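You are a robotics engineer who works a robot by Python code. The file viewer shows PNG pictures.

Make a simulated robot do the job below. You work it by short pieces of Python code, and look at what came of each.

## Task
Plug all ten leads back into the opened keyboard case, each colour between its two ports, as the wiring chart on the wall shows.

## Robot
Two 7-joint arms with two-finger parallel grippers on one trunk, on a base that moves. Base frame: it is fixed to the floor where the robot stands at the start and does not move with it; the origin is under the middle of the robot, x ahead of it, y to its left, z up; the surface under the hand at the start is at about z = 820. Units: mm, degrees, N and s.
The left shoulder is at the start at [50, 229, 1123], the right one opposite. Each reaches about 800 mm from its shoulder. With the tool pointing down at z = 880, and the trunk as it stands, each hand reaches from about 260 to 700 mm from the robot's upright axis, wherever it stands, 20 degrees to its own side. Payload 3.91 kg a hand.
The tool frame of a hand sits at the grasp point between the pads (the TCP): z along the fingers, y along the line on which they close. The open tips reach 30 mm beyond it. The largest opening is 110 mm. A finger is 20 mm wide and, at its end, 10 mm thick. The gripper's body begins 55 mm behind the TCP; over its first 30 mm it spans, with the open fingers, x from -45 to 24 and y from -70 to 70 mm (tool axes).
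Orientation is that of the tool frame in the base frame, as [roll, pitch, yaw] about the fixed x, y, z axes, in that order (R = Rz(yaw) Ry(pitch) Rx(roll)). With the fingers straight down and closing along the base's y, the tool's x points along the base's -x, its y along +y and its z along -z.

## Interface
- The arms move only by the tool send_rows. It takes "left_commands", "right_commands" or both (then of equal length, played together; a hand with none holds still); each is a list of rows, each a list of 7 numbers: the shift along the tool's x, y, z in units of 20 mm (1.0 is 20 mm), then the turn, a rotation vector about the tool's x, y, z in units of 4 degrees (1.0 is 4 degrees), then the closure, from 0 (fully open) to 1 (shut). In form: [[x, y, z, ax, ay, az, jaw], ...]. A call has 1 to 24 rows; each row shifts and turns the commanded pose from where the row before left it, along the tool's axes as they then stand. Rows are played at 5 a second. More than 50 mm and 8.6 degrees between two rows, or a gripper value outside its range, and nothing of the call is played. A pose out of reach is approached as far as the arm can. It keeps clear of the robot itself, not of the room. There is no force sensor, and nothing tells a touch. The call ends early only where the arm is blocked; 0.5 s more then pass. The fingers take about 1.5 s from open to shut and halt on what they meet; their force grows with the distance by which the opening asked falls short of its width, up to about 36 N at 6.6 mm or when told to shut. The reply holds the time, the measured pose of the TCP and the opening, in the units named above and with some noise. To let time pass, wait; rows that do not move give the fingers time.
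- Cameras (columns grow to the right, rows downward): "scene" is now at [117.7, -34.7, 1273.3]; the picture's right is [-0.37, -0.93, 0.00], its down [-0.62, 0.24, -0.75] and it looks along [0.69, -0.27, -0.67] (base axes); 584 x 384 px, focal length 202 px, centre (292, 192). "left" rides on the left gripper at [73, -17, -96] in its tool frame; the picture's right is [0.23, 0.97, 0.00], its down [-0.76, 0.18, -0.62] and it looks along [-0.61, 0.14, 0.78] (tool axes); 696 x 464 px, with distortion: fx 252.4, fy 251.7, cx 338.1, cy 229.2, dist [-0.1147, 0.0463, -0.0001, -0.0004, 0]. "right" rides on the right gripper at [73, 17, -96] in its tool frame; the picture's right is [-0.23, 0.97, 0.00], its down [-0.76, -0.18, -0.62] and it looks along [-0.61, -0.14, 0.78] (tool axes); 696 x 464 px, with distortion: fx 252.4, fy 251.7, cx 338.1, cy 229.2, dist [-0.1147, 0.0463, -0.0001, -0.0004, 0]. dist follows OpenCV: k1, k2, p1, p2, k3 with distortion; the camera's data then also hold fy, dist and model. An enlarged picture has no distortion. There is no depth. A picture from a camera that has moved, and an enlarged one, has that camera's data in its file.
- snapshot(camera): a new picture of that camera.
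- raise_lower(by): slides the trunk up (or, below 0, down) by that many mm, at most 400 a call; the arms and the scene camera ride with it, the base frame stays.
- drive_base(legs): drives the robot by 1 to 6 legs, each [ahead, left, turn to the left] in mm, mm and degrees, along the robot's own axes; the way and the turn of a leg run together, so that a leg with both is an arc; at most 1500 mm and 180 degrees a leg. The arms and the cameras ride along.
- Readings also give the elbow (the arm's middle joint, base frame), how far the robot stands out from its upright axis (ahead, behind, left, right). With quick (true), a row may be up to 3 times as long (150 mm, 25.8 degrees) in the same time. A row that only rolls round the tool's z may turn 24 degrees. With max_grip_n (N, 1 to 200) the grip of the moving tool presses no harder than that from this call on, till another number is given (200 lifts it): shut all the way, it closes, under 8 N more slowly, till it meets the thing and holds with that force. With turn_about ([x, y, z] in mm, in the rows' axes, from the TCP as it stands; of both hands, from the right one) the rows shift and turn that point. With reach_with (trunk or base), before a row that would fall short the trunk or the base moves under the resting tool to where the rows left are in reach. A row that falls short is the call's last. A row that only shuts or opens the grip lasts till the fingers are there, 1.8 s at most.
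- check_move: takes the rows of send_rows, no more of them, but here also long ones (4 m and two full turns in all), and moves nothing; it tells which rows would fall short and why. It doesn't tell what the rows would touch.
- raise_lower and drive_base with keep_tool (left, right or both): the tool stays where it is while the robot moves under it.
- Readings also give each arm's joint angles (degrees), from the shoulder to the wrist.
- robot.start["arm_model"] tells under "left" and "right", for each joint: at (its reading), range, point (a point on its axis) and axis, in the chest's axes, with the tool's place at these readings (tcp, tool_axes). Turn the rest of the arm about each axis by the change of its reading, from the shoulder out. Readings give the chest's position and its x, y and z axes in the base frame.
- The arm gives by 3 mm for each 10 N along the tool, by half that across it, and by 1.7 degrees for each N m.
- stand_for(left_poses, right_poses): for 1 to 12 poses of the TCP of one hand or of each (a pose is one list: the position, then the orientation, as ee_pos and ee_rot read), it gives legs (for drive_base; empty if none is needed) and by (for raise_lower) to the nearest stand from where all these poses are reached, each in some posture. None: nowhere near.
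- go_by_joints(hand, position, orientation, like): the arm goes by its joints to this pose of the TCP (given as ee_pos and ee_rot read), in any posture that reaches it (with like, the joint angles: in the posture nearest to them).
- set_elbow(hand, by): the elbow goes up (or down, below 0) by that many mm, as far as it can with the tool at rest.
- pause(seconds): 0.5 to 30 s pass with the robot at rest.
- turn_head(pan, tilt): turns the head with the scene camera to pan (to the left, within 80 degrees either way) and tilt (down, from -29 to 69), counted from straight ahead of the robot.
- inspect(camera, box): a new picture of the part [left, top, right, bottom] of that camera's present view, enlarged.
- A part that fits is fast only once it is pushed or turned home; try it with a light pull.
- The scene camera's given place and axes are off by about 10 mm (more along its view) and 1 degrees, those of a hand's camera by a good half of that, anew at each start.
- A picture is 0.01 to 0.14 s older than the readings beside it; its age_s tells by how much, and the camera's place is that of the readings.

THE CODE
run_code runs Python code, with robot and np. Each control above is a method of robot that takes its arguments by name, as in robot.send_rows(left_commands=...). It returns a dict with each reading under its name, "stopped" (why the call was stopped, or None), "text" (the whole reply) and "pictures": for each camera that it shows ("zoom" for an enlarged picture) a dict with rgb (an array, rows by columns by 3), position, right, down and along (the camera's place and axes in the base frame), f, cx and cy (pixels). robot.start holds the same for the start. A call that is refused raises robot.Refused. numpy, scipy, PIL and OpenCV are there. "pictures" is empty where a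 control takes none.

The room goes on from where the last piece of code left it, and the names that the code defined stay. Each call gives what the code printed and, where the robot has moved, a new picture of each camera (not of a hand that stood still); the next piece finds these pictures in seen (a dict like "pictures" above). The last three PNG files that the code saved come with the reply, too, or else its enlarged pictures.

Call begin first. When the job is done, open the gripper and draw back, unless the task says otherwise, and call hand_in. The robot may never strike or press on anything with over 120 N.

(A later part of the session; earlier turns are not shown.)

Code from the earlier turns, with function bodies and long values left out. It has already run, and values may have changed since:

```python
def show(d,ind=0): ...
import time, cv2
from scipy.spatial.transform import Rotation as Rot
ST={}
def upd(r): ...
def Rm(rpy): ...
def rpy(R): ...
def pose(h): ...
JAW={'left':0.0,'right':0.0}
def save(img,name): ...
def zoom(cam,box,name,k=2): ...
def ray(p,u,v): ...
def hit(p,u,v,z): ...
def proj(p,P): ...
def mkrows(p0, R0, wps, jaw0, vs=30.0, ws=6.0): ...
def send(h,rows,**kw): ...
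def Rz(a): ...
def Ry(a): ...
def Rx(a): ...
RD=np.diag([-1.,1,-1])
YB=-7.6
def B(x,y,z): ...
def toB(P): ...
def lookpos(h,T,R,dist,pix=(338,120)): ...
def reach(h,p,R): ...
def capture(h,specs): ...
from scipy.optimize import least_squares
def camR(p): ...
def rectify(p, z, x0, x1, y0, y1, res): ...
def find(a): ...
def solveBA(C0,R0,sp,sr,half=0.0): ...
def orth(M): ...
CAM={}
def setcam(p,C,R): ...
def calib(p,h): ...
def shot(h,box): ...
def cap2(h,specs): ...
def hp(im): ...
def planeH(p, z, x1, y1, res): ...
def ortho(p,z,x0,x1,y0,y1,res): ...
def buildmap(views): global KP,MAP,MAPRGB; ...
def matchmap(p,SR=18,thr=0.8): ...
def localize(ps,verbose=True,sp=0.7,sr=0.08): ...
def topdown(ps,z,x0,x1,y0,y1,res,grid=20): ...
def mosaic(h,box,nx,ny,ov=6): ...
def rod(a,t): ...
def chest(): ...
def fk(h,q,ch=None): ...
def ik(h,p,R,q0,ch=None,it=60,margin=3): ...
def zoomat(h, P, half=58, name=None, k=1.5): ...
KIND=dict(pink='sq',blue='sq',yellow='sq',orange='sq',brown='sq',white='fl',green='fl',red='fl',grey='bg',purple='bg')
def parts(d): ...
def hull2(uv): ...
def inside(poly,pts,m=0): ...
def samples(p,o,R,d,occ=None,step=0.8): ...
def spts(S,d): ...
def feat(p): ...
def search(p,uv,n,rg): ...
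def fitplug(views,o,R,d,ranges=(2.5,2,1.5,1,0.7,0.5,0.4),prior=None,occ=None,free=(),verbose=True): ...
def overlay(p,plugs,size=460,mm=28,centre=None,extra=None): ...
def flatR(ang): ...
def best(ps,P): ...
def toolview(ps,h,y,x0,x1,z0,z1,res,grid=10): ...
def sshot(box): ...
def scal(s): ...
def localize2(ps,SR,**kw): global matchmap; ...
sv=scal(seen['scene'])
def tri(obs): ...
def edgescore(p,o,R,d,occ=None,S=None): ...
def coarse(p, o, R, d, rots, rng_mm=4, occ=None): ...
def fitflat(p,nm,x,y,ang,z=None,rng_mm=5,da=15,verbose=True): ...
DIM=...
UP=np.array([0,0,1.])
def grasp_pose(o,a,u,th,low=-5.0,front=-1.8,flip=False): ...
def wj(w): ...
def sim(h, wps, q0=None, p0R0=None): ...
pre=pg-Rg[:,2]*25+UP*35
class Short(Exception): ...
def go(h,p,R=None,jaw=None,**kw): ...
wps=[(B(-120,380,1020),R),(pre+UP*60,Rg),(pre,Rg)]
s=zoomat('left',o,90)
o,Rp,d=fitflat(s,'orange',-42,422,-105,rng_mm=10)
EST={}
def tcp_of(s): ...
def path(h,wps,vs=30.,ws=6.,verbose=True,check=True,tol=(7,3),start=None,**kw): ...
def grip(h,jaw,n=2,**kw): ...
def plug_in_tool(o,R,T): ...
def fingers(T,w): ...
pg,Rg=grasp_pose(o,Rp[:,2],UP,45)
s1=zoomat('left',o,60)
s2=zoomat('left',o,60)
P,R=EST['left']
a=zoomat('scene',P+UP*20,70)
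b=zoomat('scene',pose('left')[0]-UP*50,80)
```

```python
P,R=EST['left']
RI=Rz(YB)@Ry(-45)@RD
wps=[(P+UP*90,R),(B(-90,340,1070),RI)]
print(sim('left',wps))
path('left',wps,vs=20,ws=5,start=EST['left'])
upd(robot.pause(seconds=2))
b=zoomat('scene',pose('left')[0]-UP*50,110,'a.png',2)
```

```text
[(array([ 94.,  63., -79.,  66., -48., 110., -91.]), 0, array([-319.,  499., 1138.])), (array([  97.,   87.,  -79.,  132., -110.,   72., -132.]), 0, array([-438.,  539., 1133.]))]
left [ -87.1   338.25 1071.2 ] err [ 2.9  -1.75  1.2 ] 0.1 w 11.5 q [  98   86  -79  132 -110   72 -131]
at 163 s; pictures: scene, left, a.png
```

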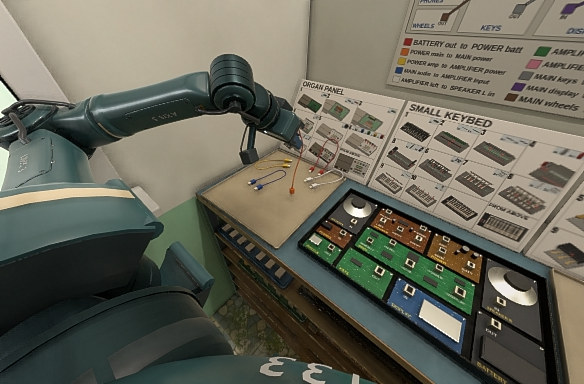

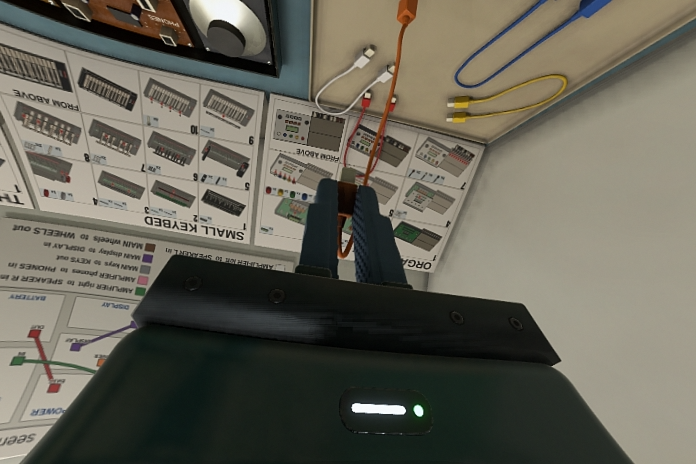

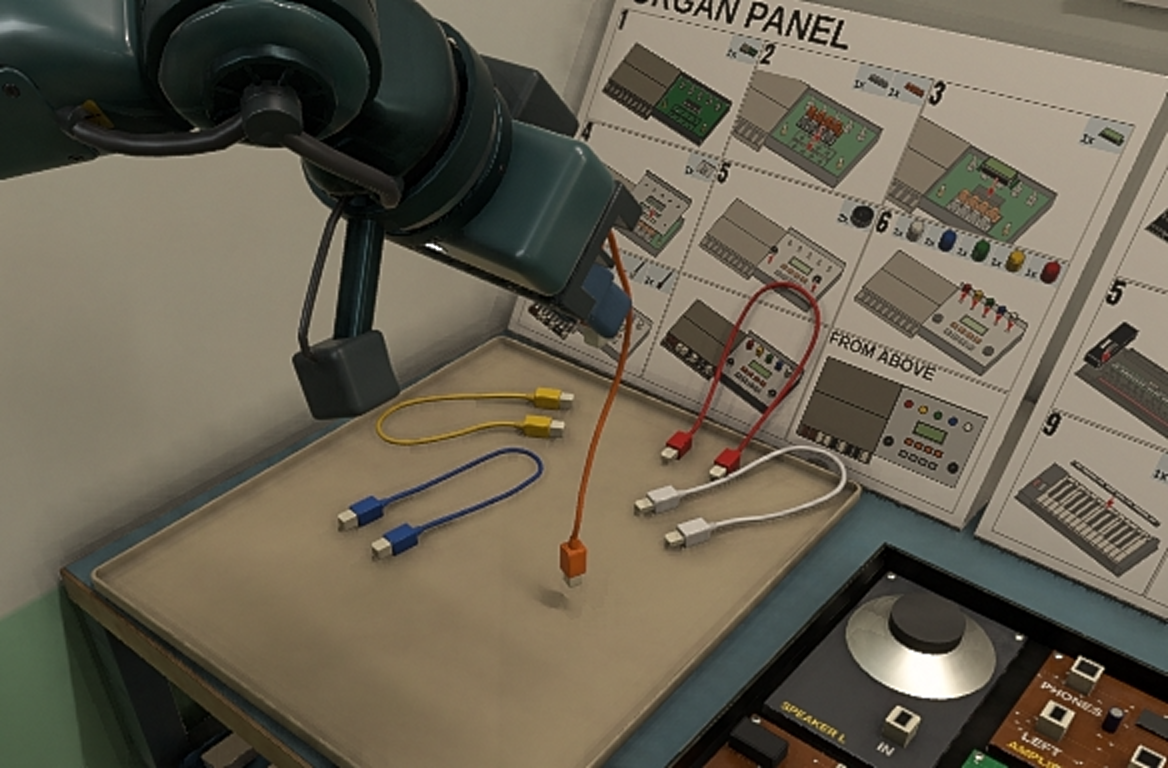

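```python
def RL(th,yaw=0):return Rz(YB-90+yaw)@Ry(-th)@RD   # hand leans to the left of the plug
def RR(th,yaw=0):return Rz(YB+90+yaw)@Ry(-th)@RD   # hand leans to the right
def RF(th,yaw=0):return Rz(YB+yaw)@Ry(-th)@RD
def flipq(q):
    q=np.array(q,float);q[4]=(q[4]+360)%360-180;q[5]=-q[5];q[6]=(q[6]+360)%360-180;return q
def postures(h,p,R):
    out=[]
    for seed in([95,50,-90,100,-90,70,-130],[95,50,-90,100,90,-70,40],[95,50,-90,100,-90,70,130]):
        q,e=ik(h,p,R,seed,it=100);out.append((q.round(0),round(e,1),toB(fk(h,q)[2][3]).round(0)))
    return out
for h,p,R in[('right',B(-150,-150,980),RR(30)),('right',B(-10,-70,885),RR(30)),('right',B(92,-60,885),RR(30)),('right',B(-125,150,885),RR(30)),('left',B(-150,40,1110),RL(45)),('left',B(48,-28,878),RL(45)),('left',B(48,-95,885),RL(30))]:
    print(h,toB(p))
    for x in postures(h,p,R):print('   ',*x)
print(ST['right_joint angles'],ST['chest position'])
```

```text
right [-150. -150.  980.]
    [ 138.   46. -143.  140. -101.   30. -167.] 78.8 [-311. -444. 1276.]
    [ 89.  63. -85. 123. 108. -68. -32.] 0 [-315. -495. 1122.]
    [ 91.  63. -87. 123. -72.  67. 148.] 0 [-315. -496. 1126.]
right [-10. -70. 885.]
    [ 114.   24. -144.  106. -125.    6. -149.] 79.7 [-205. -343. 1226.]
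    [ 80.  35. -89.  86. 102. -63. -44.] 0 [-211. -387. 1077.]
    [ 81.  35. -90.  86. -77.  62. 136.] 0 [-210. -387. 1080.]
right [ 92. -60. 885.]
    [  83.   33. -104.   95. -139.   31. -151.] 80.0 [-206. -380. 1082.]
    [ 80.  16. -84.  47. 108. -71. -64.] 0 [-174. -293. 1074.]
    [ 81.  16. -86.  47. -70.  71. 116.] 0 [-173. -293. 1077.]
right [-125.  150.  885.]
    [  99.    3. -114.  100. -103.   36. -158.] 35.1 [-166. -225. 1164.]
    [ 83.   6. -95.  91.  85. -55.  -5.] 0 [-166. -241. 1081.]
    [  46.   -4.  -54.   91. -130.   91.  160.] 0 [-244. -188.  918.]
left [-150.   40. 1110.]
    [  75.   39.  -41.  128.  -82.   90. -167.] 71.6 [-229.  413. 1074.]
    [ 96.  47. -72. 118. 117. -64. -18.] 0 [-250.  442. 1152.]
    [ 99.  47. -76. 117. -61.  62. 161.] 0 [-253.  444. 1162.]
left [ 48. -28. 878.]
    [  74.   26.  -92.   95. -130.   32. -162.] 80.0 [-200.  350. 1042.]
    [ 73.  16. -80.  60. 111. -58. -59.] 0 [-183.  297. 1039.]
    [ 74.  16. -82.  60. -67.  57. 120.] 0 [-182.  297. 1042.]
left [ 48. -95. 885.]
    [  79.   12.  -93.   88. -127.   49. -157.] 80.0 [-174.  277. 1061.]
    [ 80.  -1. -86.  47. 102. -65. -48.] 0 [-169.  207. 1072.]
    [ 81.  -1. -87.  47. -77.  65. 132.] 0 [-169.  207. 1074.]
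[99.2, 72.4, -82.0, 114.5, -80.1, 103.7, -96.5] [120.5, -155.2, 1123.0]
at 163 s; pictures: none, as the robot has not moved
```

```python
def gbj(h,p,R,like):
    q,e=ik(h,p,R,like,it=100)
    r=upd(robot.go_by_joints(hand=h,position=[float(x) for x in p],orientation=[float(x) for x in rpy(R)],like=[float(x) for x in q]))
    EST[h]=(np.array(p,float),R);print(h,toB(pose(h)[0]),'q',np.round(ST[h+'_joint angles']).astype(int),r['stopped'])
    if r['stopped']:raise Short(r['text'])
QF=[95,50,-90,100,90,-70,0]
go('right',B(-150,-330,1080),RF(0,0))
gbj('right',B(-150,-280,1080),RR(30),QF)
wps=[(B(-130,330,1110),RF(0,0)),(B(-130,300,1120),RF(0,100)),(B(-130,280,1120),RF(0,200))]
print(sim('left',wps))
path('left',wps,ws=7)
upd(robot.turn_head(pan=20,tilt=30))
```

```text
right [-152.15 -330.32 1078.6 ] err [-2.15 -0.32 -1.4 ] 0.5 w 33.4 q [ 102   71  -75  113  -75  112 -134]
right [-161.24 -256.17 1080.9 ] q [  97   72  -73  115  -60   95 -127] stopped (left hand): the arm was blocked; the commanded pose is now the measured one
Traceback (most recent call last):
  File "code36", line 9, in <module>
    gbj('right',B(-150,-280,1080),RR(30),QF)
    ~~~^^^^^^^^^^^^^^^^^^^^^^^^^^^^^^^^^^^^^
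  File "code36", line 6, in gbj
    if r['stopped']:raise Short(r['text'])
                    ^^^^^^^^^^^^^^^^^^^^^^
Short: time_s: 167.3
left_ee_pos: [597.3, 122.4, 1071.5]
left_ee_rot: [-180.0, 44.9, 172.5]
left_grip_width: 11.5
left_joint angles: [97.3, 86.5, -79.7, 132.1, -110.8, 71.5, -131.1]
left_elbow: [276.7, 367.1, 1137.8]
right_ee_pos: [446.3, -457.6, 1080.9]
right_ee_rot: [156.9, -3.8, 169.6]
right_grip_width: 33.4
right_joint angles: [97.2, 72.2, -72.9, 115.4, -59.5, 94.8, -126.6]
right_elbow: [214.3, -688.9, 1150.6]
trunk travel left (down, up): [-347.0, 156.0]
robot x, y, heading: [117.2, -150.3, -7.5]
stands out: [464.0, 295.0, 599.0, 586.0]
chest position: [121.3, -155.1, 1127.5]
chest axes: [[0.9914, -0.1307, -0.0003], [0.1307, 0.9914, 0.0016], [0.0, -0.0016, 1.0]]
head pan, tilt: [40.1, 40.0]
stopped (left hand): the arm was blocked; the commanded pose is now the measured one
at 167 s; pictures: scene, right
```

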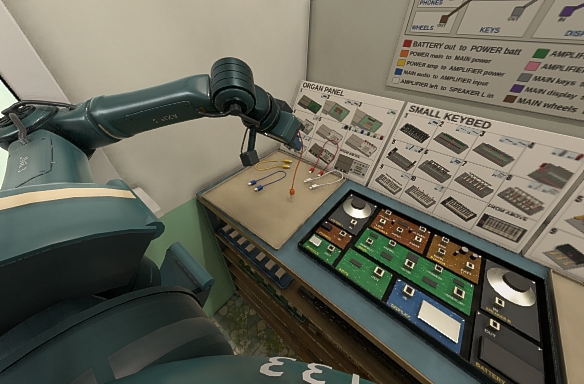

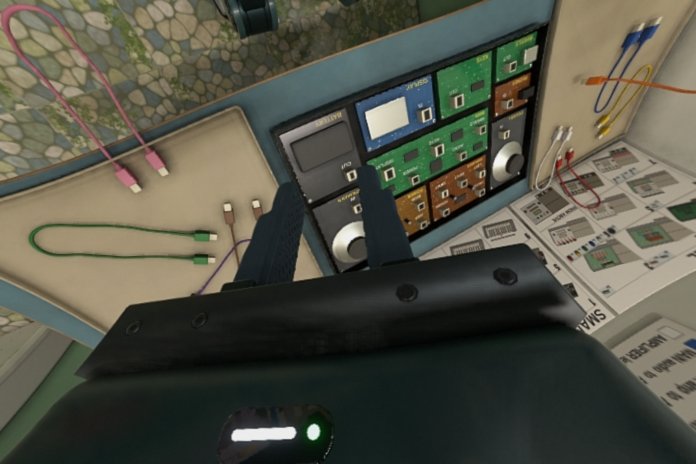

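```python
upd(robot.turn_head(pan=75,tilt=22))
s3=scal(robot.snapshot(camera='scene')['pictures']['scene'])
a=zoomat('scene',np.array(ST['left_elbow']),110,'a.png',1.6)
print(toB(ST['left_elbow']),toB(s3['position']),toB(s1['position']) if s1['h']=='scene' else None)
print('sill from earlier',[toB(hit(sv,u,v,z)) for u,v in[(176,283),(150,305)] for z in(850,900,950)])
```

```text
[-437.32  538.19 1134.1 ] [-464.27  103.61 1319.21] None
sill from earlier [array([-328.24,  623.27,  850.  ]), array([-343.45,  564.32,  900.  ]), array([-358.66,  505.38,  950.  ]), array([-403.48,  597.5 ,  850.  ]), array([-410.69,  541.3 ,  900.  ]), array([-417.9 ,  485.09,  950.  ])]
at 169 s; pictures: scene, a.png
```

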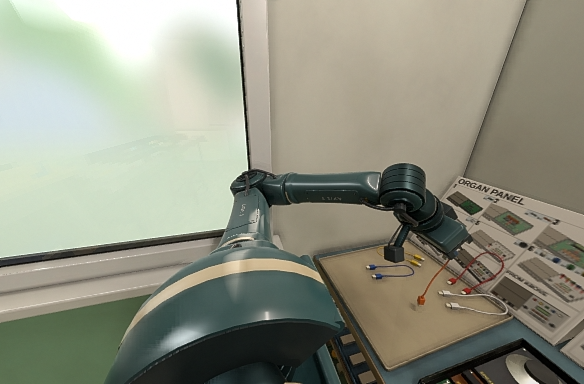

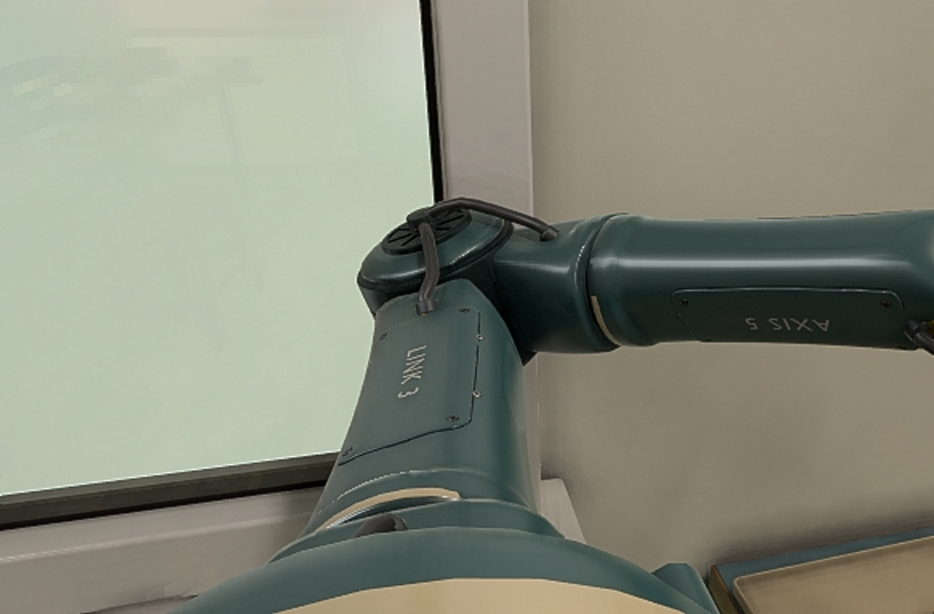

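```python
a=scal(a)
P,R=pose('left')
wps=[(B(-70,240,1090),R)]
print(sim('left',wps))
path('left',wps,vs=15)
print(ST['chest position'],ST['chest axes'],ST['stands out'])
upd(robot.turn_head(pan=70,tilt=30))
s4=sshot([180,110,400,256])
save(np.hstack([cv2.resize(sv['rgb'][180:340,60:240],None,fx=4,fy=4,interpolation=cv2.INTER_CUBIC),cv2.resize(s4['rgb'],(974,640))]),'a.png')
```

```text
[(array([ 100.,   66.,  -79.,  132., -115.,   84., -114.]), 0, array([-331.,  504., 1157.]))]
STOPPED stopped in row 2 (left hand): the arm was blocked; the commanded pose is now the measured one
left [ -87.36  332.67 1072.1 ] err [-17.36  92.67 -17.9 ] 0.0 w 11.5 q [  97   85  -80  132 -111   72 -130]
Traceback (most recent call last):
  File "code38", line 6, in <module>
    path('left',wps,vs=15)
    ~~~~^^^^^^^^^^^^^^^^^^
  File "code32", line 20, in path
    EST[h]=(p1,R1);raise Short(r['text'][:600])
                   ^^^^^^^^^^^^^^^^^^^^^^^^^^^^
Short: time_s: 169.5
left_ee_pos: [597.4, 116.3, 1072.1]
left_ee_rot: [-180.0, 44.9, 172.5]
left_grip_width: 11.5
left_joint angles: [97.3, 85.4, -79.5, 132.2, -111.1, 72.2, -130.1]
left_elbow: [286.0, 366.3, 1138.0]
right_ee_pos: [446.4, -457.3, 1081.4]
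right_ee_rot: [157.2, -3.6, 169.7]
right_grip_width: 33.4
right_joint angles: [97.2, 72.1, -72.9, 115.3, -59.5, 95.0, -126.6]
right_elbow: [214.3, -688.9, 1150.6]
left joints allow a turn about the tool's z of: [40.0, -300.0]
trunk travel left (down, up): [-347.0, 156.0]
robot x, y, heading: [117.2, -150.4, -7.5]
stands out: [465.0, 295.0, 599.0, 585
at 170 s; pictures: scene, left
```

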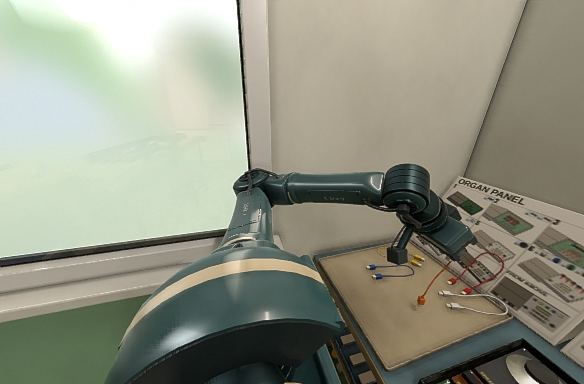

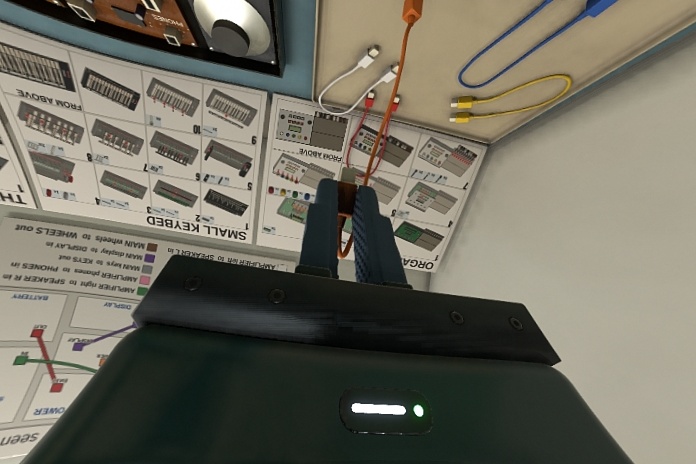

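```python
r=upd(robot.drive_base(legs=[[0,-50,0]]));print(r['stopped'],toB(np.r_[ST['robot x, y, heading'][:2],0]),ST['chest position'],ST['chest axes'],ST['left_joint angles'])
s4=sshot([180,110,400,256])
save(np.hstack([cv2.resize(a['rgb'],(876,576)),cv2.resize(s4['rgb'],(876,576))]),'a.png')
```

```text
None [-525.95  -49.7     0.  ] [112.8, -204.5, 1127.1] [[0.9916, -0.1291, 0.0], [0.1291, 0.9916, 0.0003], [0.0, -0.0003, 1.0]] [97.3, 85.3, -79.5, 132.2, -111.1, 72.3, -130.0]
at 172 s; pictures: scene, right, left, a.png
```

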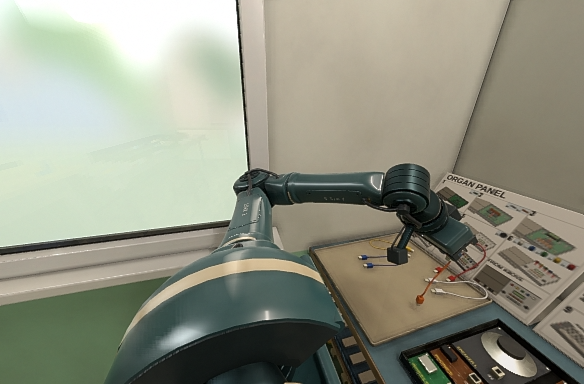

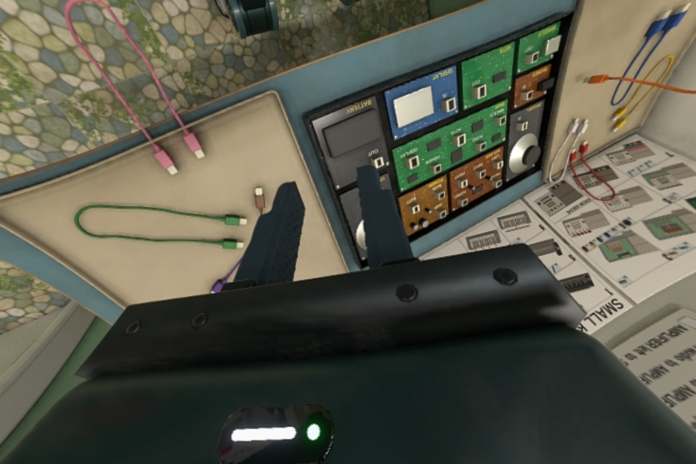

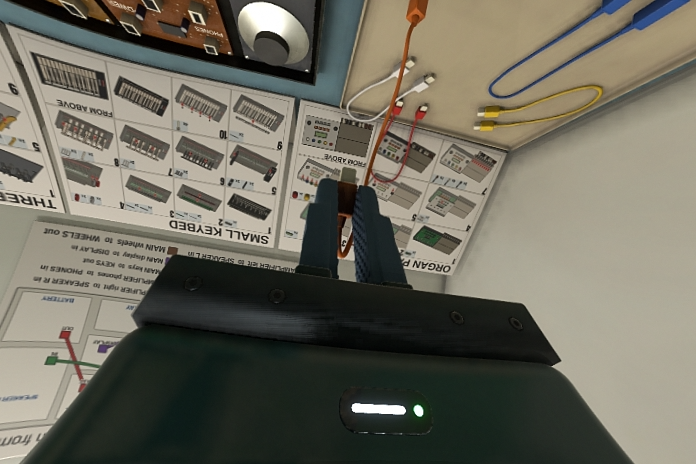

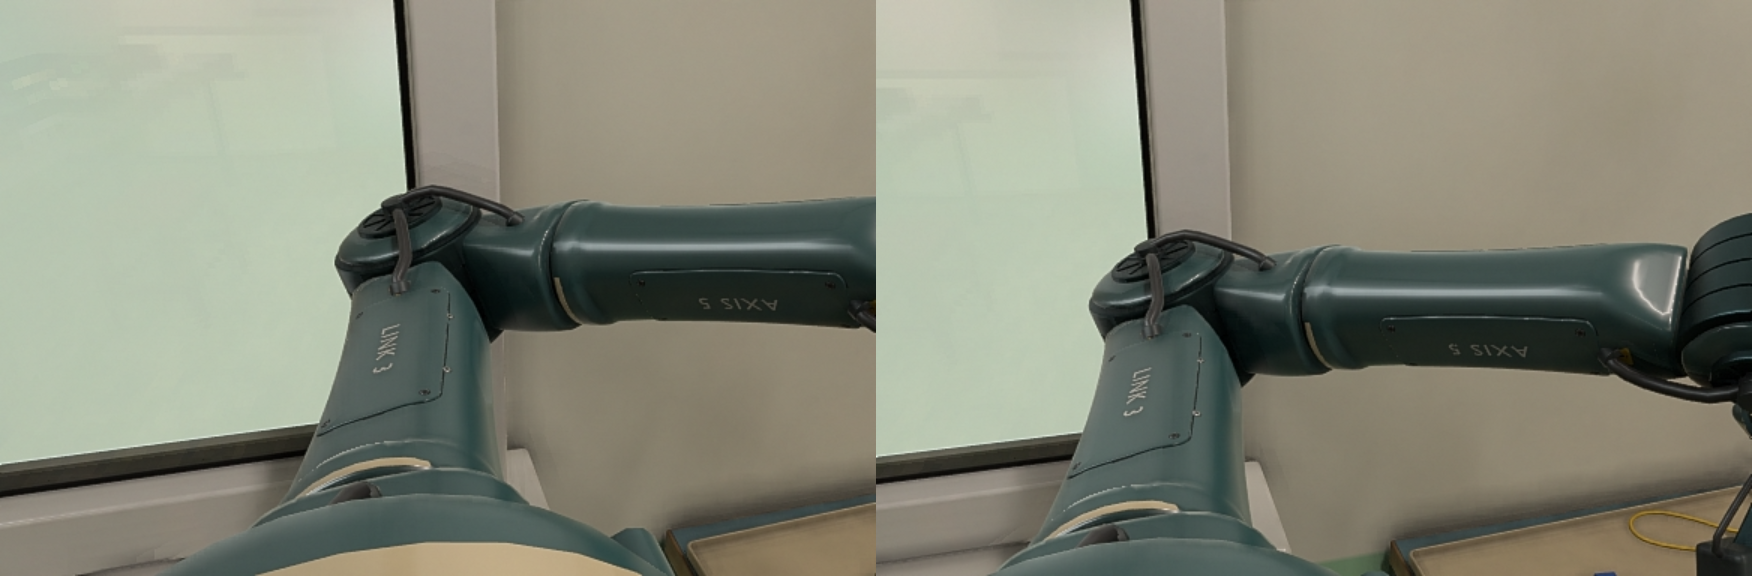

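```python
X_,e_=tri([(a,525/1.5,450/1.5),(s4,(1258-876)/1.5,461/1.5)]);print('sill back corner',toB(X_),e_)
_path=path
def path(h,wps,**kw):
    if h=='left' and toB(ST['chest position'])[1]>-30:
        p,R=pose(h);q=ST['left_joint angles'];pts=[]
        for w in wps:
            rv=Rot.from_matrix(R.T@w[1]).as_rotvec()
            pts+=[(p+(np.array(w[0])-p)*t,R@Rot.from_rotvec(rv*t).as_matrix()) for t in(.25,.5,.75,1)];p,R=np.array(w[0]),w[1]
        ey=max(x[2][1] for x in sim(h,pts))
        if ey>510:raise Short('left elbow would reach y=%d'%ey)
    return _path(h,wps,**kw)
go('right',B(-150,-330,1080),RF(0,0))
gbj('right',B(-150,-300,1080),RR(30),QF)
wps=[(B(-130,270,1110),RF(0,0)),(B(-130,250,1120),RF(0,100)),(B(-130,230,1120),RF(0,200))]
print(sim('left',wps))
path('left',wps,ws=7)
upd(robot.turn_head(pan=20,tilt=30))
```

```text
sill back corner [-358.17  637.37  939.68] [0.7182967080154519, 0.7182967080153302]
right [-149.64 -330.19 1079.6 ] err [ 0.36 -0.19 -0.4 ] 0.2 w 33.4 q [ 101   65  -75  116  -74  110 -125]
right [-151.62 -299.48 1080.7 ] q [ 99  75 -77 114 124 -88 -45] None
[(array([ 129.,   64., -105.,  106.,  -68.,  105., -137.]), 0, array([-354.,  452., 1215.])), (array([ 136.,   60., -112.,  106.,  -64.,  102.,  -36.]), 0, array([-352.,  441., 1241.])), (array([ 144.,   55., -123.,  107.,  -59.,   95.,   64.]), 0, array([-355.,  426., 1273.]))]
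left [-130.47  230.77 1120.5 ] err [-0.47  0.77  0.5 ] 0.1 w 11.5 q [122  59 -94 107 -67 107  70]
at 190 s; pictures: scene, right, left
```

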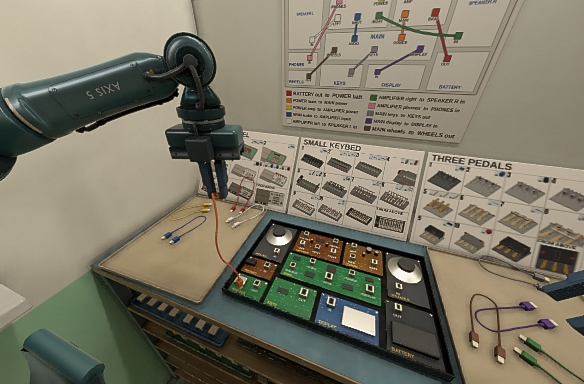

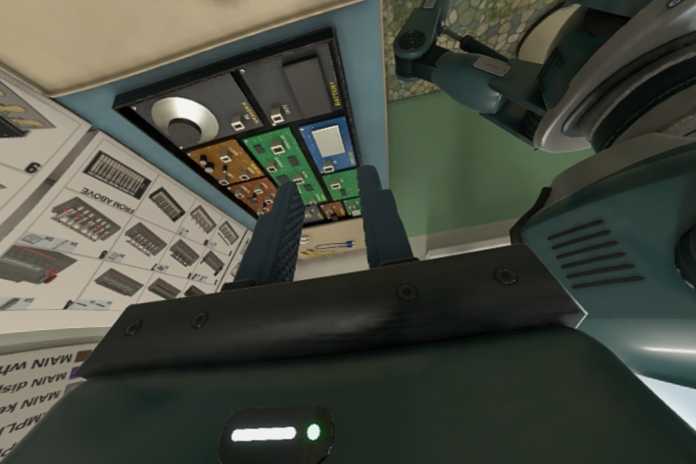

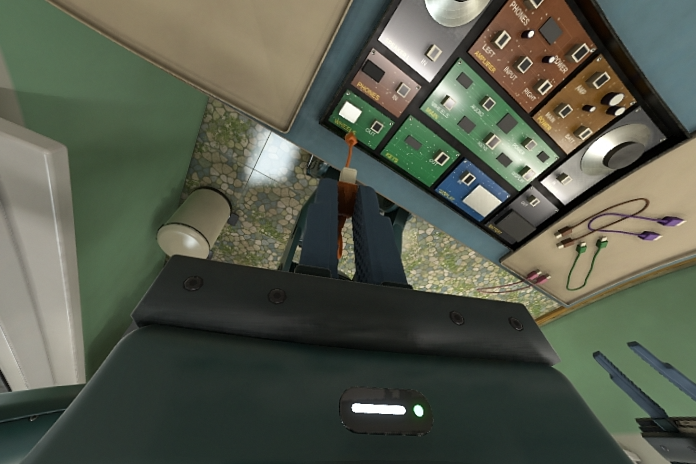

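```python
go('left',B(-130,200,1150))
gbj('left',B(-130,130,1150),RL(45),QF)
go('left',B(-140,20,1130),RL(45),vs=15)
upd(robot.turn_head(pan=8,tilt=40))
upd(robot.pause(seconds=3))
b=zoomat('scene',pose('left')[0]-UP*100,110,'a.png',1.6)
```

```text
left [-128.75  202.05 1148.8 ] err [ 1.25  2.05 -1.2 ] 0.0 w 11.5 q [125  54 -94 104 -64 108  74]
Traceback (most recent call last):
  File "code41", line 3, in <module>
    gbj('left',B(-130,130,1150),RL(45),QF)
    ~~~^^^^^^^^^^^^^^^^^^^^^^^^^^^^^^^^^^^
  File "code36", line 4, in gbj
    r=upd(robot.go_by_joints(hand=h,position=[float(x) for x in p],orientation=[float(x) for x in rpy(R)],like=[float(x) for x in q]))
          ~~~~~~~~~~~~~~~~~~^^^^^^^^^^^^^^^^^^^^^^^^^^^^^^^^^^^^^^^^^^^^^^^^^^^^^^^^^^^^^^^^^^^^^^^^^^^^^^^^^^^^^^^^^^^^^^^^^^^^^^^^^
Refused: it found no way there; nothing moved
at 192 s; pictures: scene, left
```

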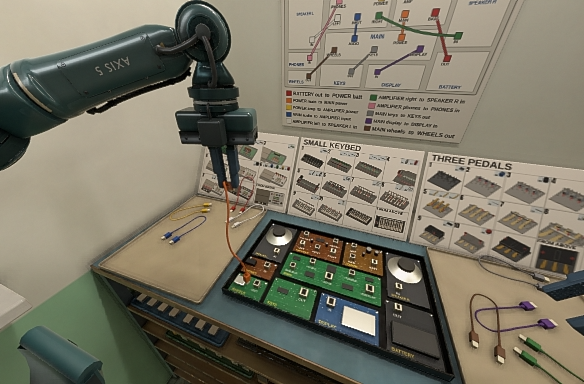

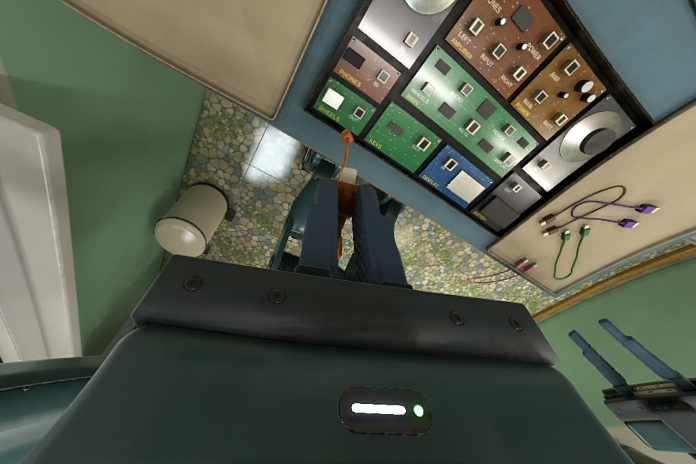

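```python
P,R,_,_=fk('left',[100,50,-76,112,-61,55,140]);print(toB(P),sim('left',[(P,R)]))
go('left',P,R,vs=15,ws=5)
gbj('left',P,R,flipq(ST['left_joint angles']))
go('left',B(-140,20,1130),RL(45),vs=15,ws=5)
upd(robot.turn_head(pan=8,tilt=40))
upd(robot.pause(seconds=3))
b=zoomat('scene',pose('left')[0]-UP*100,110,'a.png',1.6)
```

```text
[ -98.55    5.25 1149.94] [(array([114.,  51., -94., 112., -51.,  47., 133.]), 0, array([-282.,  409., 1211.]))]
left [ -97.09    4.09 1150.2 ] err [ 1.46 -1.16  0.26] 0.4 w 11.5 q [114  51 -94 112 -51  46 133]
Traceback (most recent call last):
  File "code42", line 4, in <module>
    gbj('left',P,R,flipq(ST['left_joint angles']))
    ~~~^^^^^^^^^^^^^^^^^^^^^^^^^^^^^^^^^^^^^^^^^^^
  File "code36", line 4, in gbj
    r=upd(robot.go_by_joints(hand=h,position=[float(x) for x in p],orientation=[float(x) for x in rpy(R)],like=[float(x) for x in q]))
          ~~~~~~~~~~~~~~~~~~^^^^^^^^^^^^^^^^^^^^^^^^^^^^^^^^^^^^^^^^^^^^^^^^^^^^^^^^^^^^^^^^^^^^^^^^^^^^^^^^^^^^^^^^^^^^^^^^^^^^^^^^^
Refused: it found no way there; nothing moved
at 197 s; pictures: scene, left
```

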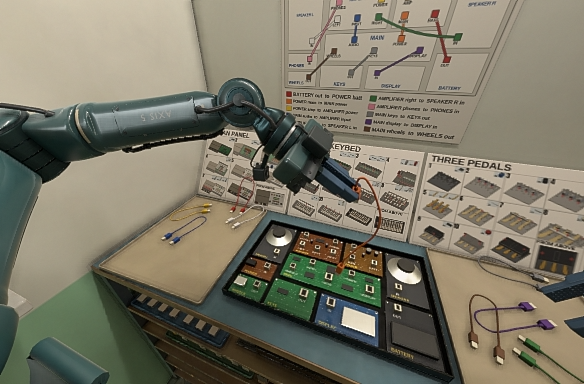

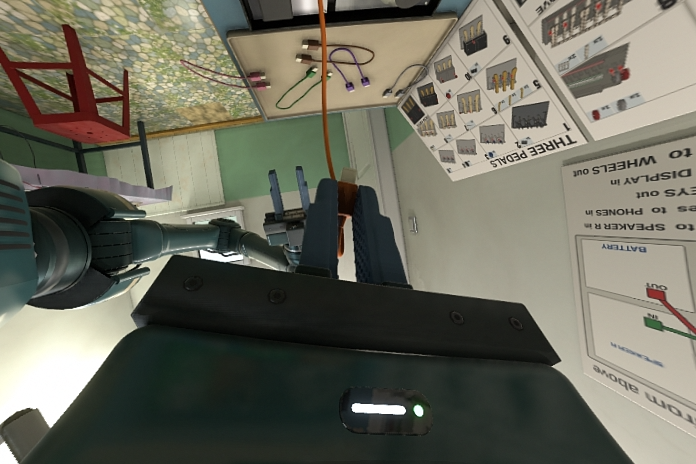

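```python
wps=[(B(-110,20,1120),RL(45,-10))];print(sim('left',wps))
path('left',wps,vs=15,ws=4)
upd(robot.turn_head(pan=5,tilt=40))
upd(robot.pause(seconds=3))
b=zoomat('scene',pose('left')[0]-UP*100,90,'a.png',1.6)
```

```text
[(array([112.,  46., -95., 104., -41.,  64., 132.]), 0, array([-263.,  392., 1213.]))]
left [-112.41   19.81 1119.5 ] err [-2.41 -0.19 -0.5 ] 0.6 w 11.5 q [112  46 -95 104 -40  65 132]
at 204 s; pictures: scene, left, a.png
```

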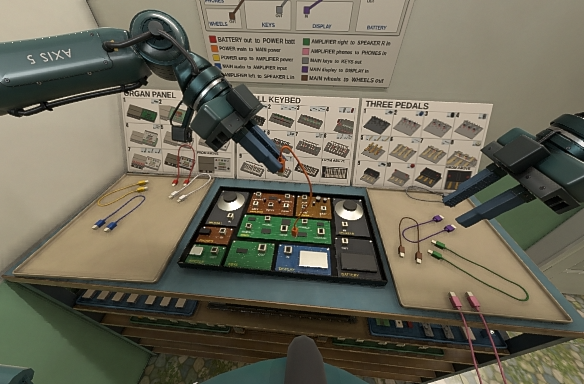

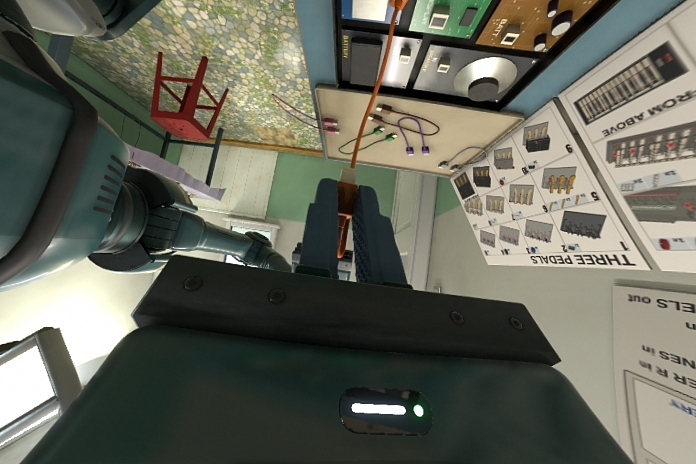

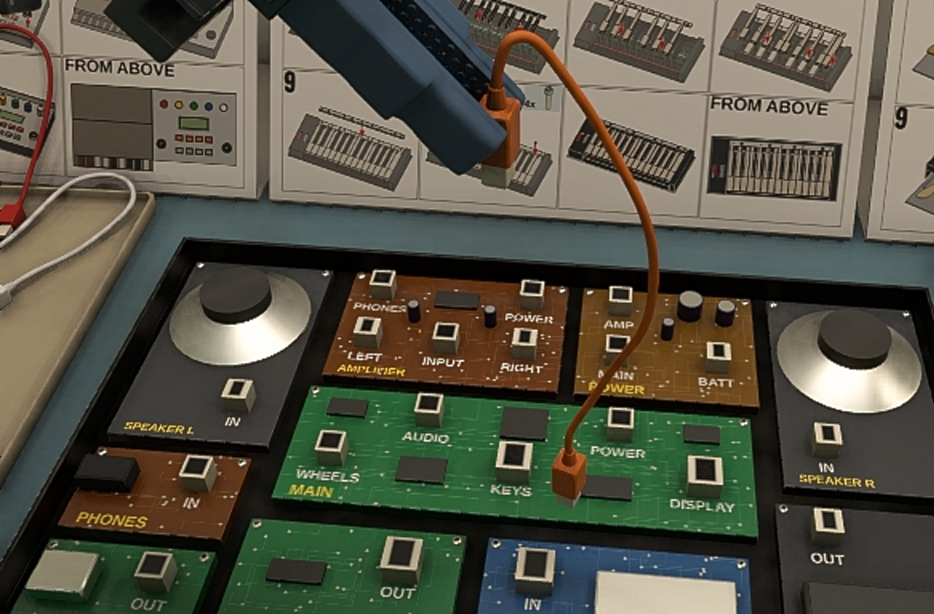

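```python
b=scal(b);lp=calib(seen['left'],'left')
X_,e_=tri([(b,568/1.6,475/1.6),(lp,399,0)]);print(toB(X_),e_)
def rawcam(h):
    if h=='scene':return scal(robot.snapshot(camera=h)['pictures'][h])
    Pt,Rt=pose(h);Rc_=Rt@CAM[h][1]
    return dict(position=Pt+Rt@CAM[h][0],right=Rc_[:,0],down=Rc_[:,1],along=Rc_[:,2],f=252.4,fy=251.7,cx=338.1,cy=229.2,dist=[-0.1147,0.0463,-0.0001,-0.0004,0])
def zoomat(h,P,half=58,name=None,k=1.5):
    p=rawcam(h);W,H=(584,384) if h=='scene' else (696,464)
    u,v=proj(p,P)[0];hv=half*H/W
    u=np.clip(u,half,W-half);v=np.clip(v,hv,H-hv);box=(u-half,v-hv,u+half,v+hv)
    s=sshot(box) if h=='scene' else shot(h,box)
    if name:save(cv2.resize(s['rgb'],None,fx=k,fy=k,interpolation=cv2.INTER_CUBIC),name)
    return s
pg,Rg=grasp_pose(X_-UP*10,-UP,Rz(YB)@[0,-1,0],32)
pre=pg-Rg[:,2]*30+Rz(YB)@[0,-45,0];print(toB(pre),sim('right',[(pre,Rg)]))
go('right',pre,Rg,jaw=wj(40))
upd(robot.pause(seconds=1))
va=zoomat('right',X_,75);vb=zoomat('scene',X_,49)
save(np.hstack([va['rgb'],cv2.resize(vb['rgb'],(700,va['rgb'].shape[0]))]),'a.png')
```

```text
[-98.32 -29.02 909.56] [1.7255639637420863, 1.7255639637421845]
[ -98.32 -108.35  956.6 ] [(array([ 86.,  44., -87., 110., 101., -62., -27.]), 0, array([-236., -476., 1112.]))]
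right [ -98.18 -107.23  952.9 ] err [ 0.14  1.13 -3.7 ] 0.5 w 40.4 q [ 85  43 -85 110 100 -64 -27]
at 208 s; pictures: scene, right, a.png
```

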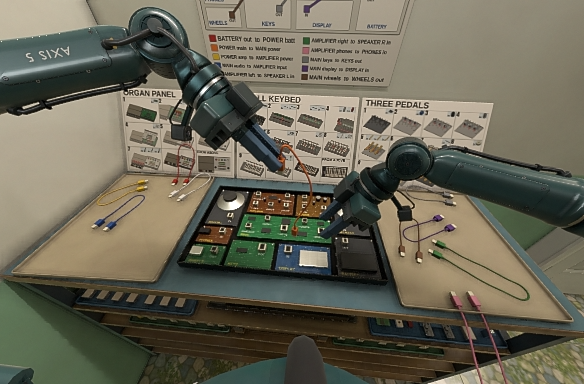

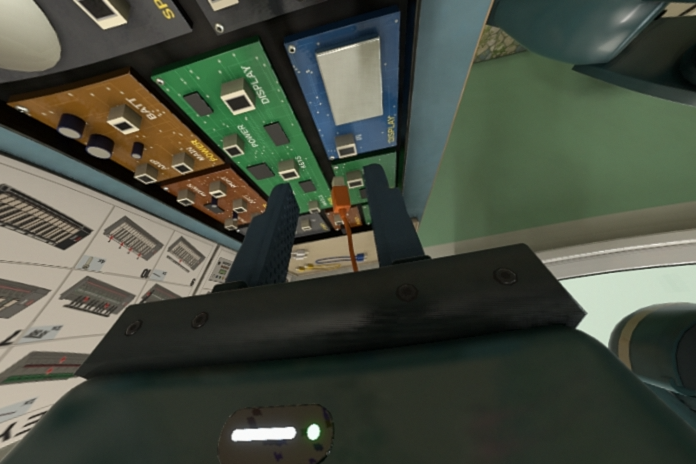

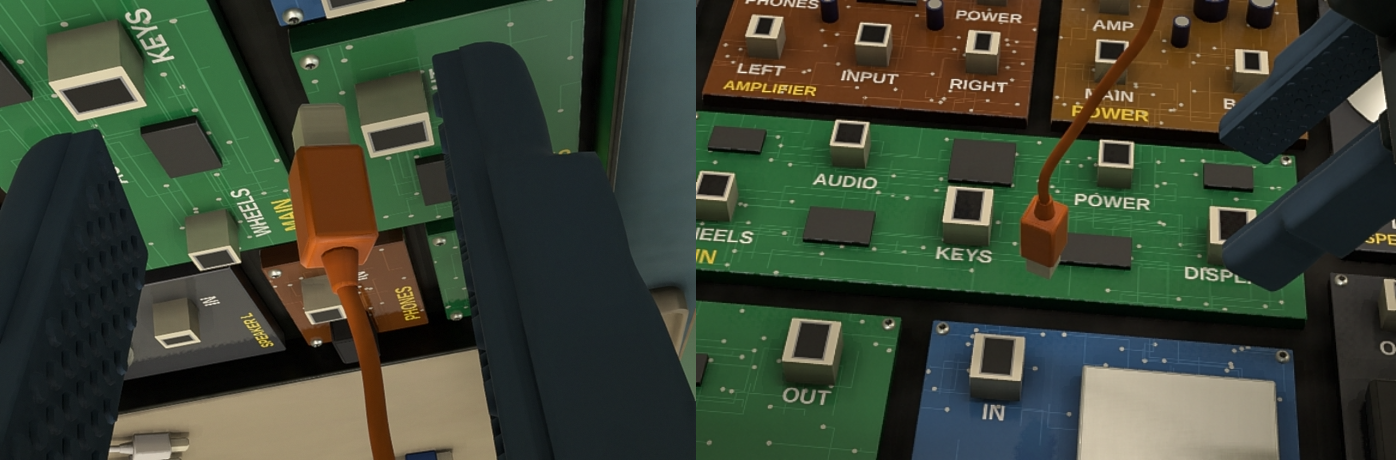

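```python
def fitplug(views,o,R,d,ranges=(1.5,1,0.7,0.5,0.4),prior=None,occ=None,free=(),verbose=True):
    o=np.array(o,float);R=R.copy();d=dict(d);nv=len(views);off=np.zeros((nv,3));nf=len(free)
    sig=np.array([v.get('sig',0.7) for v in views]);sig[0]=1e-3
    for rg in ranges:
        obs=[]
        for k,p in enumerate(views):
            S=samples(p,o+off[k],R,d,occ)
            if len(S)<5:continue
            sc=p['f']/((o-p['position'])@p['along']);uv=proj(p,o+off[k]+spts(S,d)@R.T)
            ds,w=search(p,uv,S[:,4:],max(2,np.ceil(rg*sc)));obs.append((p,S,uv+ds[:,None]*S[:,4:],w,sc,k))
        def un(x):
            dd=dict(d)
            for k,nm in enumerate(free):
                for q in nm.split('+'):dd[q]=d[q]+x[6+k]
            return o+x[:3],Rot.from_rotvec(np.radians(x[3:6])).as_matrix()@R,dd,off+x[6+nf:].reshape(nv,3)*sig[:,None]
        def er(x):
            o2,R2,d2,of=un(x)
            return np.concatenate([((proj(p,o2+of[k]+spts(S,d2)@R2.T)-t)*S[:,4:]).sum(1)/sc for p,S,t,w,sc,k in obs])
        w0=np.concatenate([ob[3]*min(1,ob[4]/5) for ob in obs]);x=np.zeros(6+nf+3*nv);w=w0.copy()
        for _ in range(3):
            def f(x):
                u=un(x);return np.r_[er(x)*w/0.3,x[:6+nf]*0.1,(u[3]/sig[:,None]).ravel(),(prior(*u[:2]) if prior else [])]
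            sol=least_squares(f,x,method='lm');x=sol.x;e=er(x);w=w0/(1+(e/(0.4*rg))**2)
        o,R,d,off=un(x)
    q=float((w0*(np.abs(e)<0.25)).sum()/max(1e-9,w0.sum()))
    for k,p in enumerate(views):p['off']=off[k]
    if verbose:print('fit n',len(e),'inl %.2f'%q,'med %.3f'%np.median(np.abs(e)),'sd',np.sqrt(np.diag(np.linalg.inv(sol.jac.T@sol.jac)))[:6],'off',off[1:].ravel())
    return o,R,d,q
def gradmaps(p,sc):
    if 'gm' not in p:
        sg=max(0.7,0.3*sc);f=cv2.GaussianBlur(feat(p),(0,0),sg);p['gm']=(cv2.Sobel(f,-1,1,0)/8*sg*3,cv2.Sobel(f,-1,0,1)/8*sg*3)
    return p['gm']
def vscore(p,o,R,d,rng_mm,occ=None,st=0.5):
    sc=p['f']/((o-p['position'])@p['along']);gx,gy=gradmaps(p,sc)
    sh=np.arange(-rng_mm,rng_mm+.01,st)*sc;DX,DY=[a.ravel() for a in np.meshgrid(sh,sh)]
    S=samples(p,o,R,d,occ,step=1.6)
    if len(S)<8:return 0,0,0
    uv=proj(p,o+spts(S,d)@R.T);mx=(uv[:,0]+DX[:,None]).astype(np.float32);my=(uv[:,1]+DY[:,None]).astype(np.float32)
    a=cv2.remap(gx,mx,my,cv2.INTER_LINEAR);b=cv2.remap(gy,mx,my,cv2.INTER_LINEAR);S=S.astype(np.float32)
    gn=np.sqrt(((a*S[None,:,4:5]+b*S[None,:,5:6])**2).sum(2));gt=np.sqrt(((-a*S[None,:,5:6]+b*S[None,:,4:5])**2).sum(2))
    s=np.tanh(np.maximum(gn-gt,0)/0.25).mean(1);i=s.argmax();return float(s[i]),DX[i],DY[i]
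def findplug(views,c,nm,a0=-UP,tilt=30,yaws=None,x0=None,rng=2.5,occ=None):
    # c: body centre guess
    d=DIM[KIND[nm]];a0=a0/np.linalg.norm(a0)
    x0=Rz(YB)@[1.,0,0] if x0 is None else x0;x0=x0-a0*(x0@a0);x0/=np.linalg.norm(x0);R0_=np.c_[x0,np.cross(a0,x0),a0]
    if yaws is None:yaws=np.arange(0,90 if KIND[nm]=='sq' else 180,22.5)
    def ev(v,c,rng):
        R=R0_@Rot.from_rotvec(np.radians([v[0],v[1],0])).as_matrix()@Rz(v[2]);o=c+10*R[:,2]
        r=[vscore(p,o,R,d,rng,occ) for p in views];return sum(x[0] for x in r)/len(r),v,R,o,r
    g=np.arange(-(tilt//10)*10,tilt+1,10)
    res=sorted([ev((i,j,y),c,rng) for i in g for j in g if i*i+j*j<=tilt*tilt+1 for y in yaws],key=lambda r:-r[0])
    outs=[]
    for r in res[:3]:
        for stp in(5,2.5):
            s,v,R,o,rr=r
            o=tri([(p,*(proj(p,o)[0]+[x[1],x[2]])) for p,x in zip(views,rr)])[0] if len(views)>1 else o
            c2=o-10*R[:,2]
            r=max([ev((v[0]+i*stp,v[1]+j*stp,v[2]+k*stp*1.5),c2,1.5) for i in(-1,0,1) for j in(-1,0,1) for k in(-1,0,1)],key=lambda r:r[0])
        outs.append(r)
    s,v,R,o,rr=max(outs,key=lambda r:r[0])
    o=tri([(p,*(proj(p,o)[0]+[x[1],x[2]])) for p,x in zip(views,rr)])[0]
    o,R,d,q=fitplug(views,o,R,d,occ=occ)
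    print(nm,'o',toB(o),'axis',Rz(-YB)@R[:,2],'x',Rz(-YB)@R[:,0],'score %.2f'%s)
    return o,R,d
def showfit(views,pl,name='a.png',size=420,mm=26,extra=None):
    o,R,d=pl;save(np.hstack([overlay(v,[(o+v.get('off',0),R,d)],size,mm,extra=extra) for v in views]),name)
t0=time.time()
for v in(va,vb):
    if localize(v,sp=1.0,sr=0.15) is not None:v['sig']=0.15
c,e_=tri([(va,330,200),(vb,(1044-696)*584/700,233*384/460)]);print(toB(c),e_)
pl=findplug([va,vb],c,'orange');showfit([va,vb],pl);print(time.time()-t0)
```

```text
localize n 106 inl 86 med 0.031 mm corr [ 0.3   0.11  0.79 -0.08  0.03  0.01]
localize n 314 inl 295 med 0.042 mm corr [-0.34  0.17 -0.18 -0.01  0.   -0.01]
[-95.85 -28.28 903.32] [0.04065434086443973, 0.040654340864363585]
fit n 172 inl 0.87 med 0.097 sd [0.09 0.24 0.16 0.73 0.37 0.73] off [-0.02 -0.01 -0.01]
orange o [-95.66 -28.07 894.69] axis [ 0.01 -0.02 -1.  ] x [ 0.94 -0.34  0.01] score 0.96
4.111275911331177
at 208 s; pictures: a.png
```

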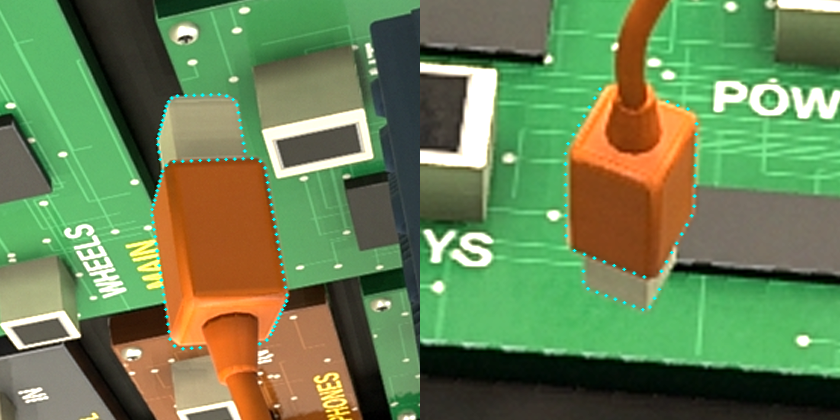

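```python
o2,R2,d2,q=fitplug([va,vb],*pl,ranges=(.5,.4,.3,.3),free=('bx+by','bl','tx+ty','tl'));print({k:round(float(v),2) for k,v in d2.items()})
def face(Rp,want):
    c=[Rp[:,0],-Rp[:,0],Rp[:,1],-Rp[:,1]];return max(c,key=lambda v:v@want)
def Bv(x,y,z):return Rz(YB)@np.array([x,y,z],float)
u=face(pl[1],Bv(0,-1,0))
pg,Rg=grasp_pose(pl[0],pl[1][:,2],u,30,low=-9,front=-2.5)
print(sim('right',[(pg+u*35,Rg),(pg,Rg)]))
path('right',[(pg+u*35,Rg,wj(32))],vs=15,ws=4,start=tcp_of(va))
upd(robot.pause(seconds=0.5))
va=zoomat('right',pl[0],75);localize(va,sp=1,sr=.15)
T=tcp_of(va);print('pose error',(T[0]-EST['right'][0])@Rz(YB))
path('right',[(pg,Rg)],vs=10,ws=4,start=T)
upd(robot.pause(seconds=0.5))
va=zoomat('right',pl[0],60);localize(va,sp=1,sr=.15);T=tcp_of(va);print('pose error',(T[0]-EST['right'][0])@Rz(YB))
vb=zoomat('scene',pl[0],49);localize(vb,sp=1,sr=.15)
showfit([va,vb],pl,size=500,mm=35)
```

```text
fit n 173 inl 0.96 med 0.063 sd [0.08 0.27 0.17 1.05 0.4  1.17] off [-0.02 -0.   -0.01]
{'bx': 12.41, 'by': 12.41, 'bl': 19.57, 'tx': 8.99, 'ty': 8.99, 'tl': 10.48, 'ch': 1.2, 'cl': 1.8, 'bv': 0.9}
[(array([ 87.,  38., -92., 118.,  79., -59.,  12.]), 0, array([-218., -451., 1110.])), (array([ 87.,  31., -92., 112.,  79., -59.,  13.]), 0, array([-200., -420., 1109.]))]
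right [-112.73  -74.56  927.7 ] err [-0.2  -1.24 -0.22] 0.5 w 32.1 q [ 86  39 -92 118  79 -59  11]
localize n 119 inl 112 med 0.023 mm corr [-0.56  0.21  0.33 -0.01 -0.03 -0.06]
pose error [-0.98 -1.24  1.18]
right [-101.71  -40.71  927.7 ] err [-1.1  -0.29  0.26] 0.3 w 32.1 q [ 85  31 -91 112  78 -60  13]
localize n 44 inl 42 med 0.009 mm corr [ 0.82 -0.31 -0.34  0.02 -0.09 -0.01]
pose error [ 0.32 -0.92 -0.08]
localize n 204 inl 191 med 0.041 mm corr [-0.51  0.26 -0.42 -0.02 -0.03 -0.01]
at 212 s; pictures: scene, right, a.png
```

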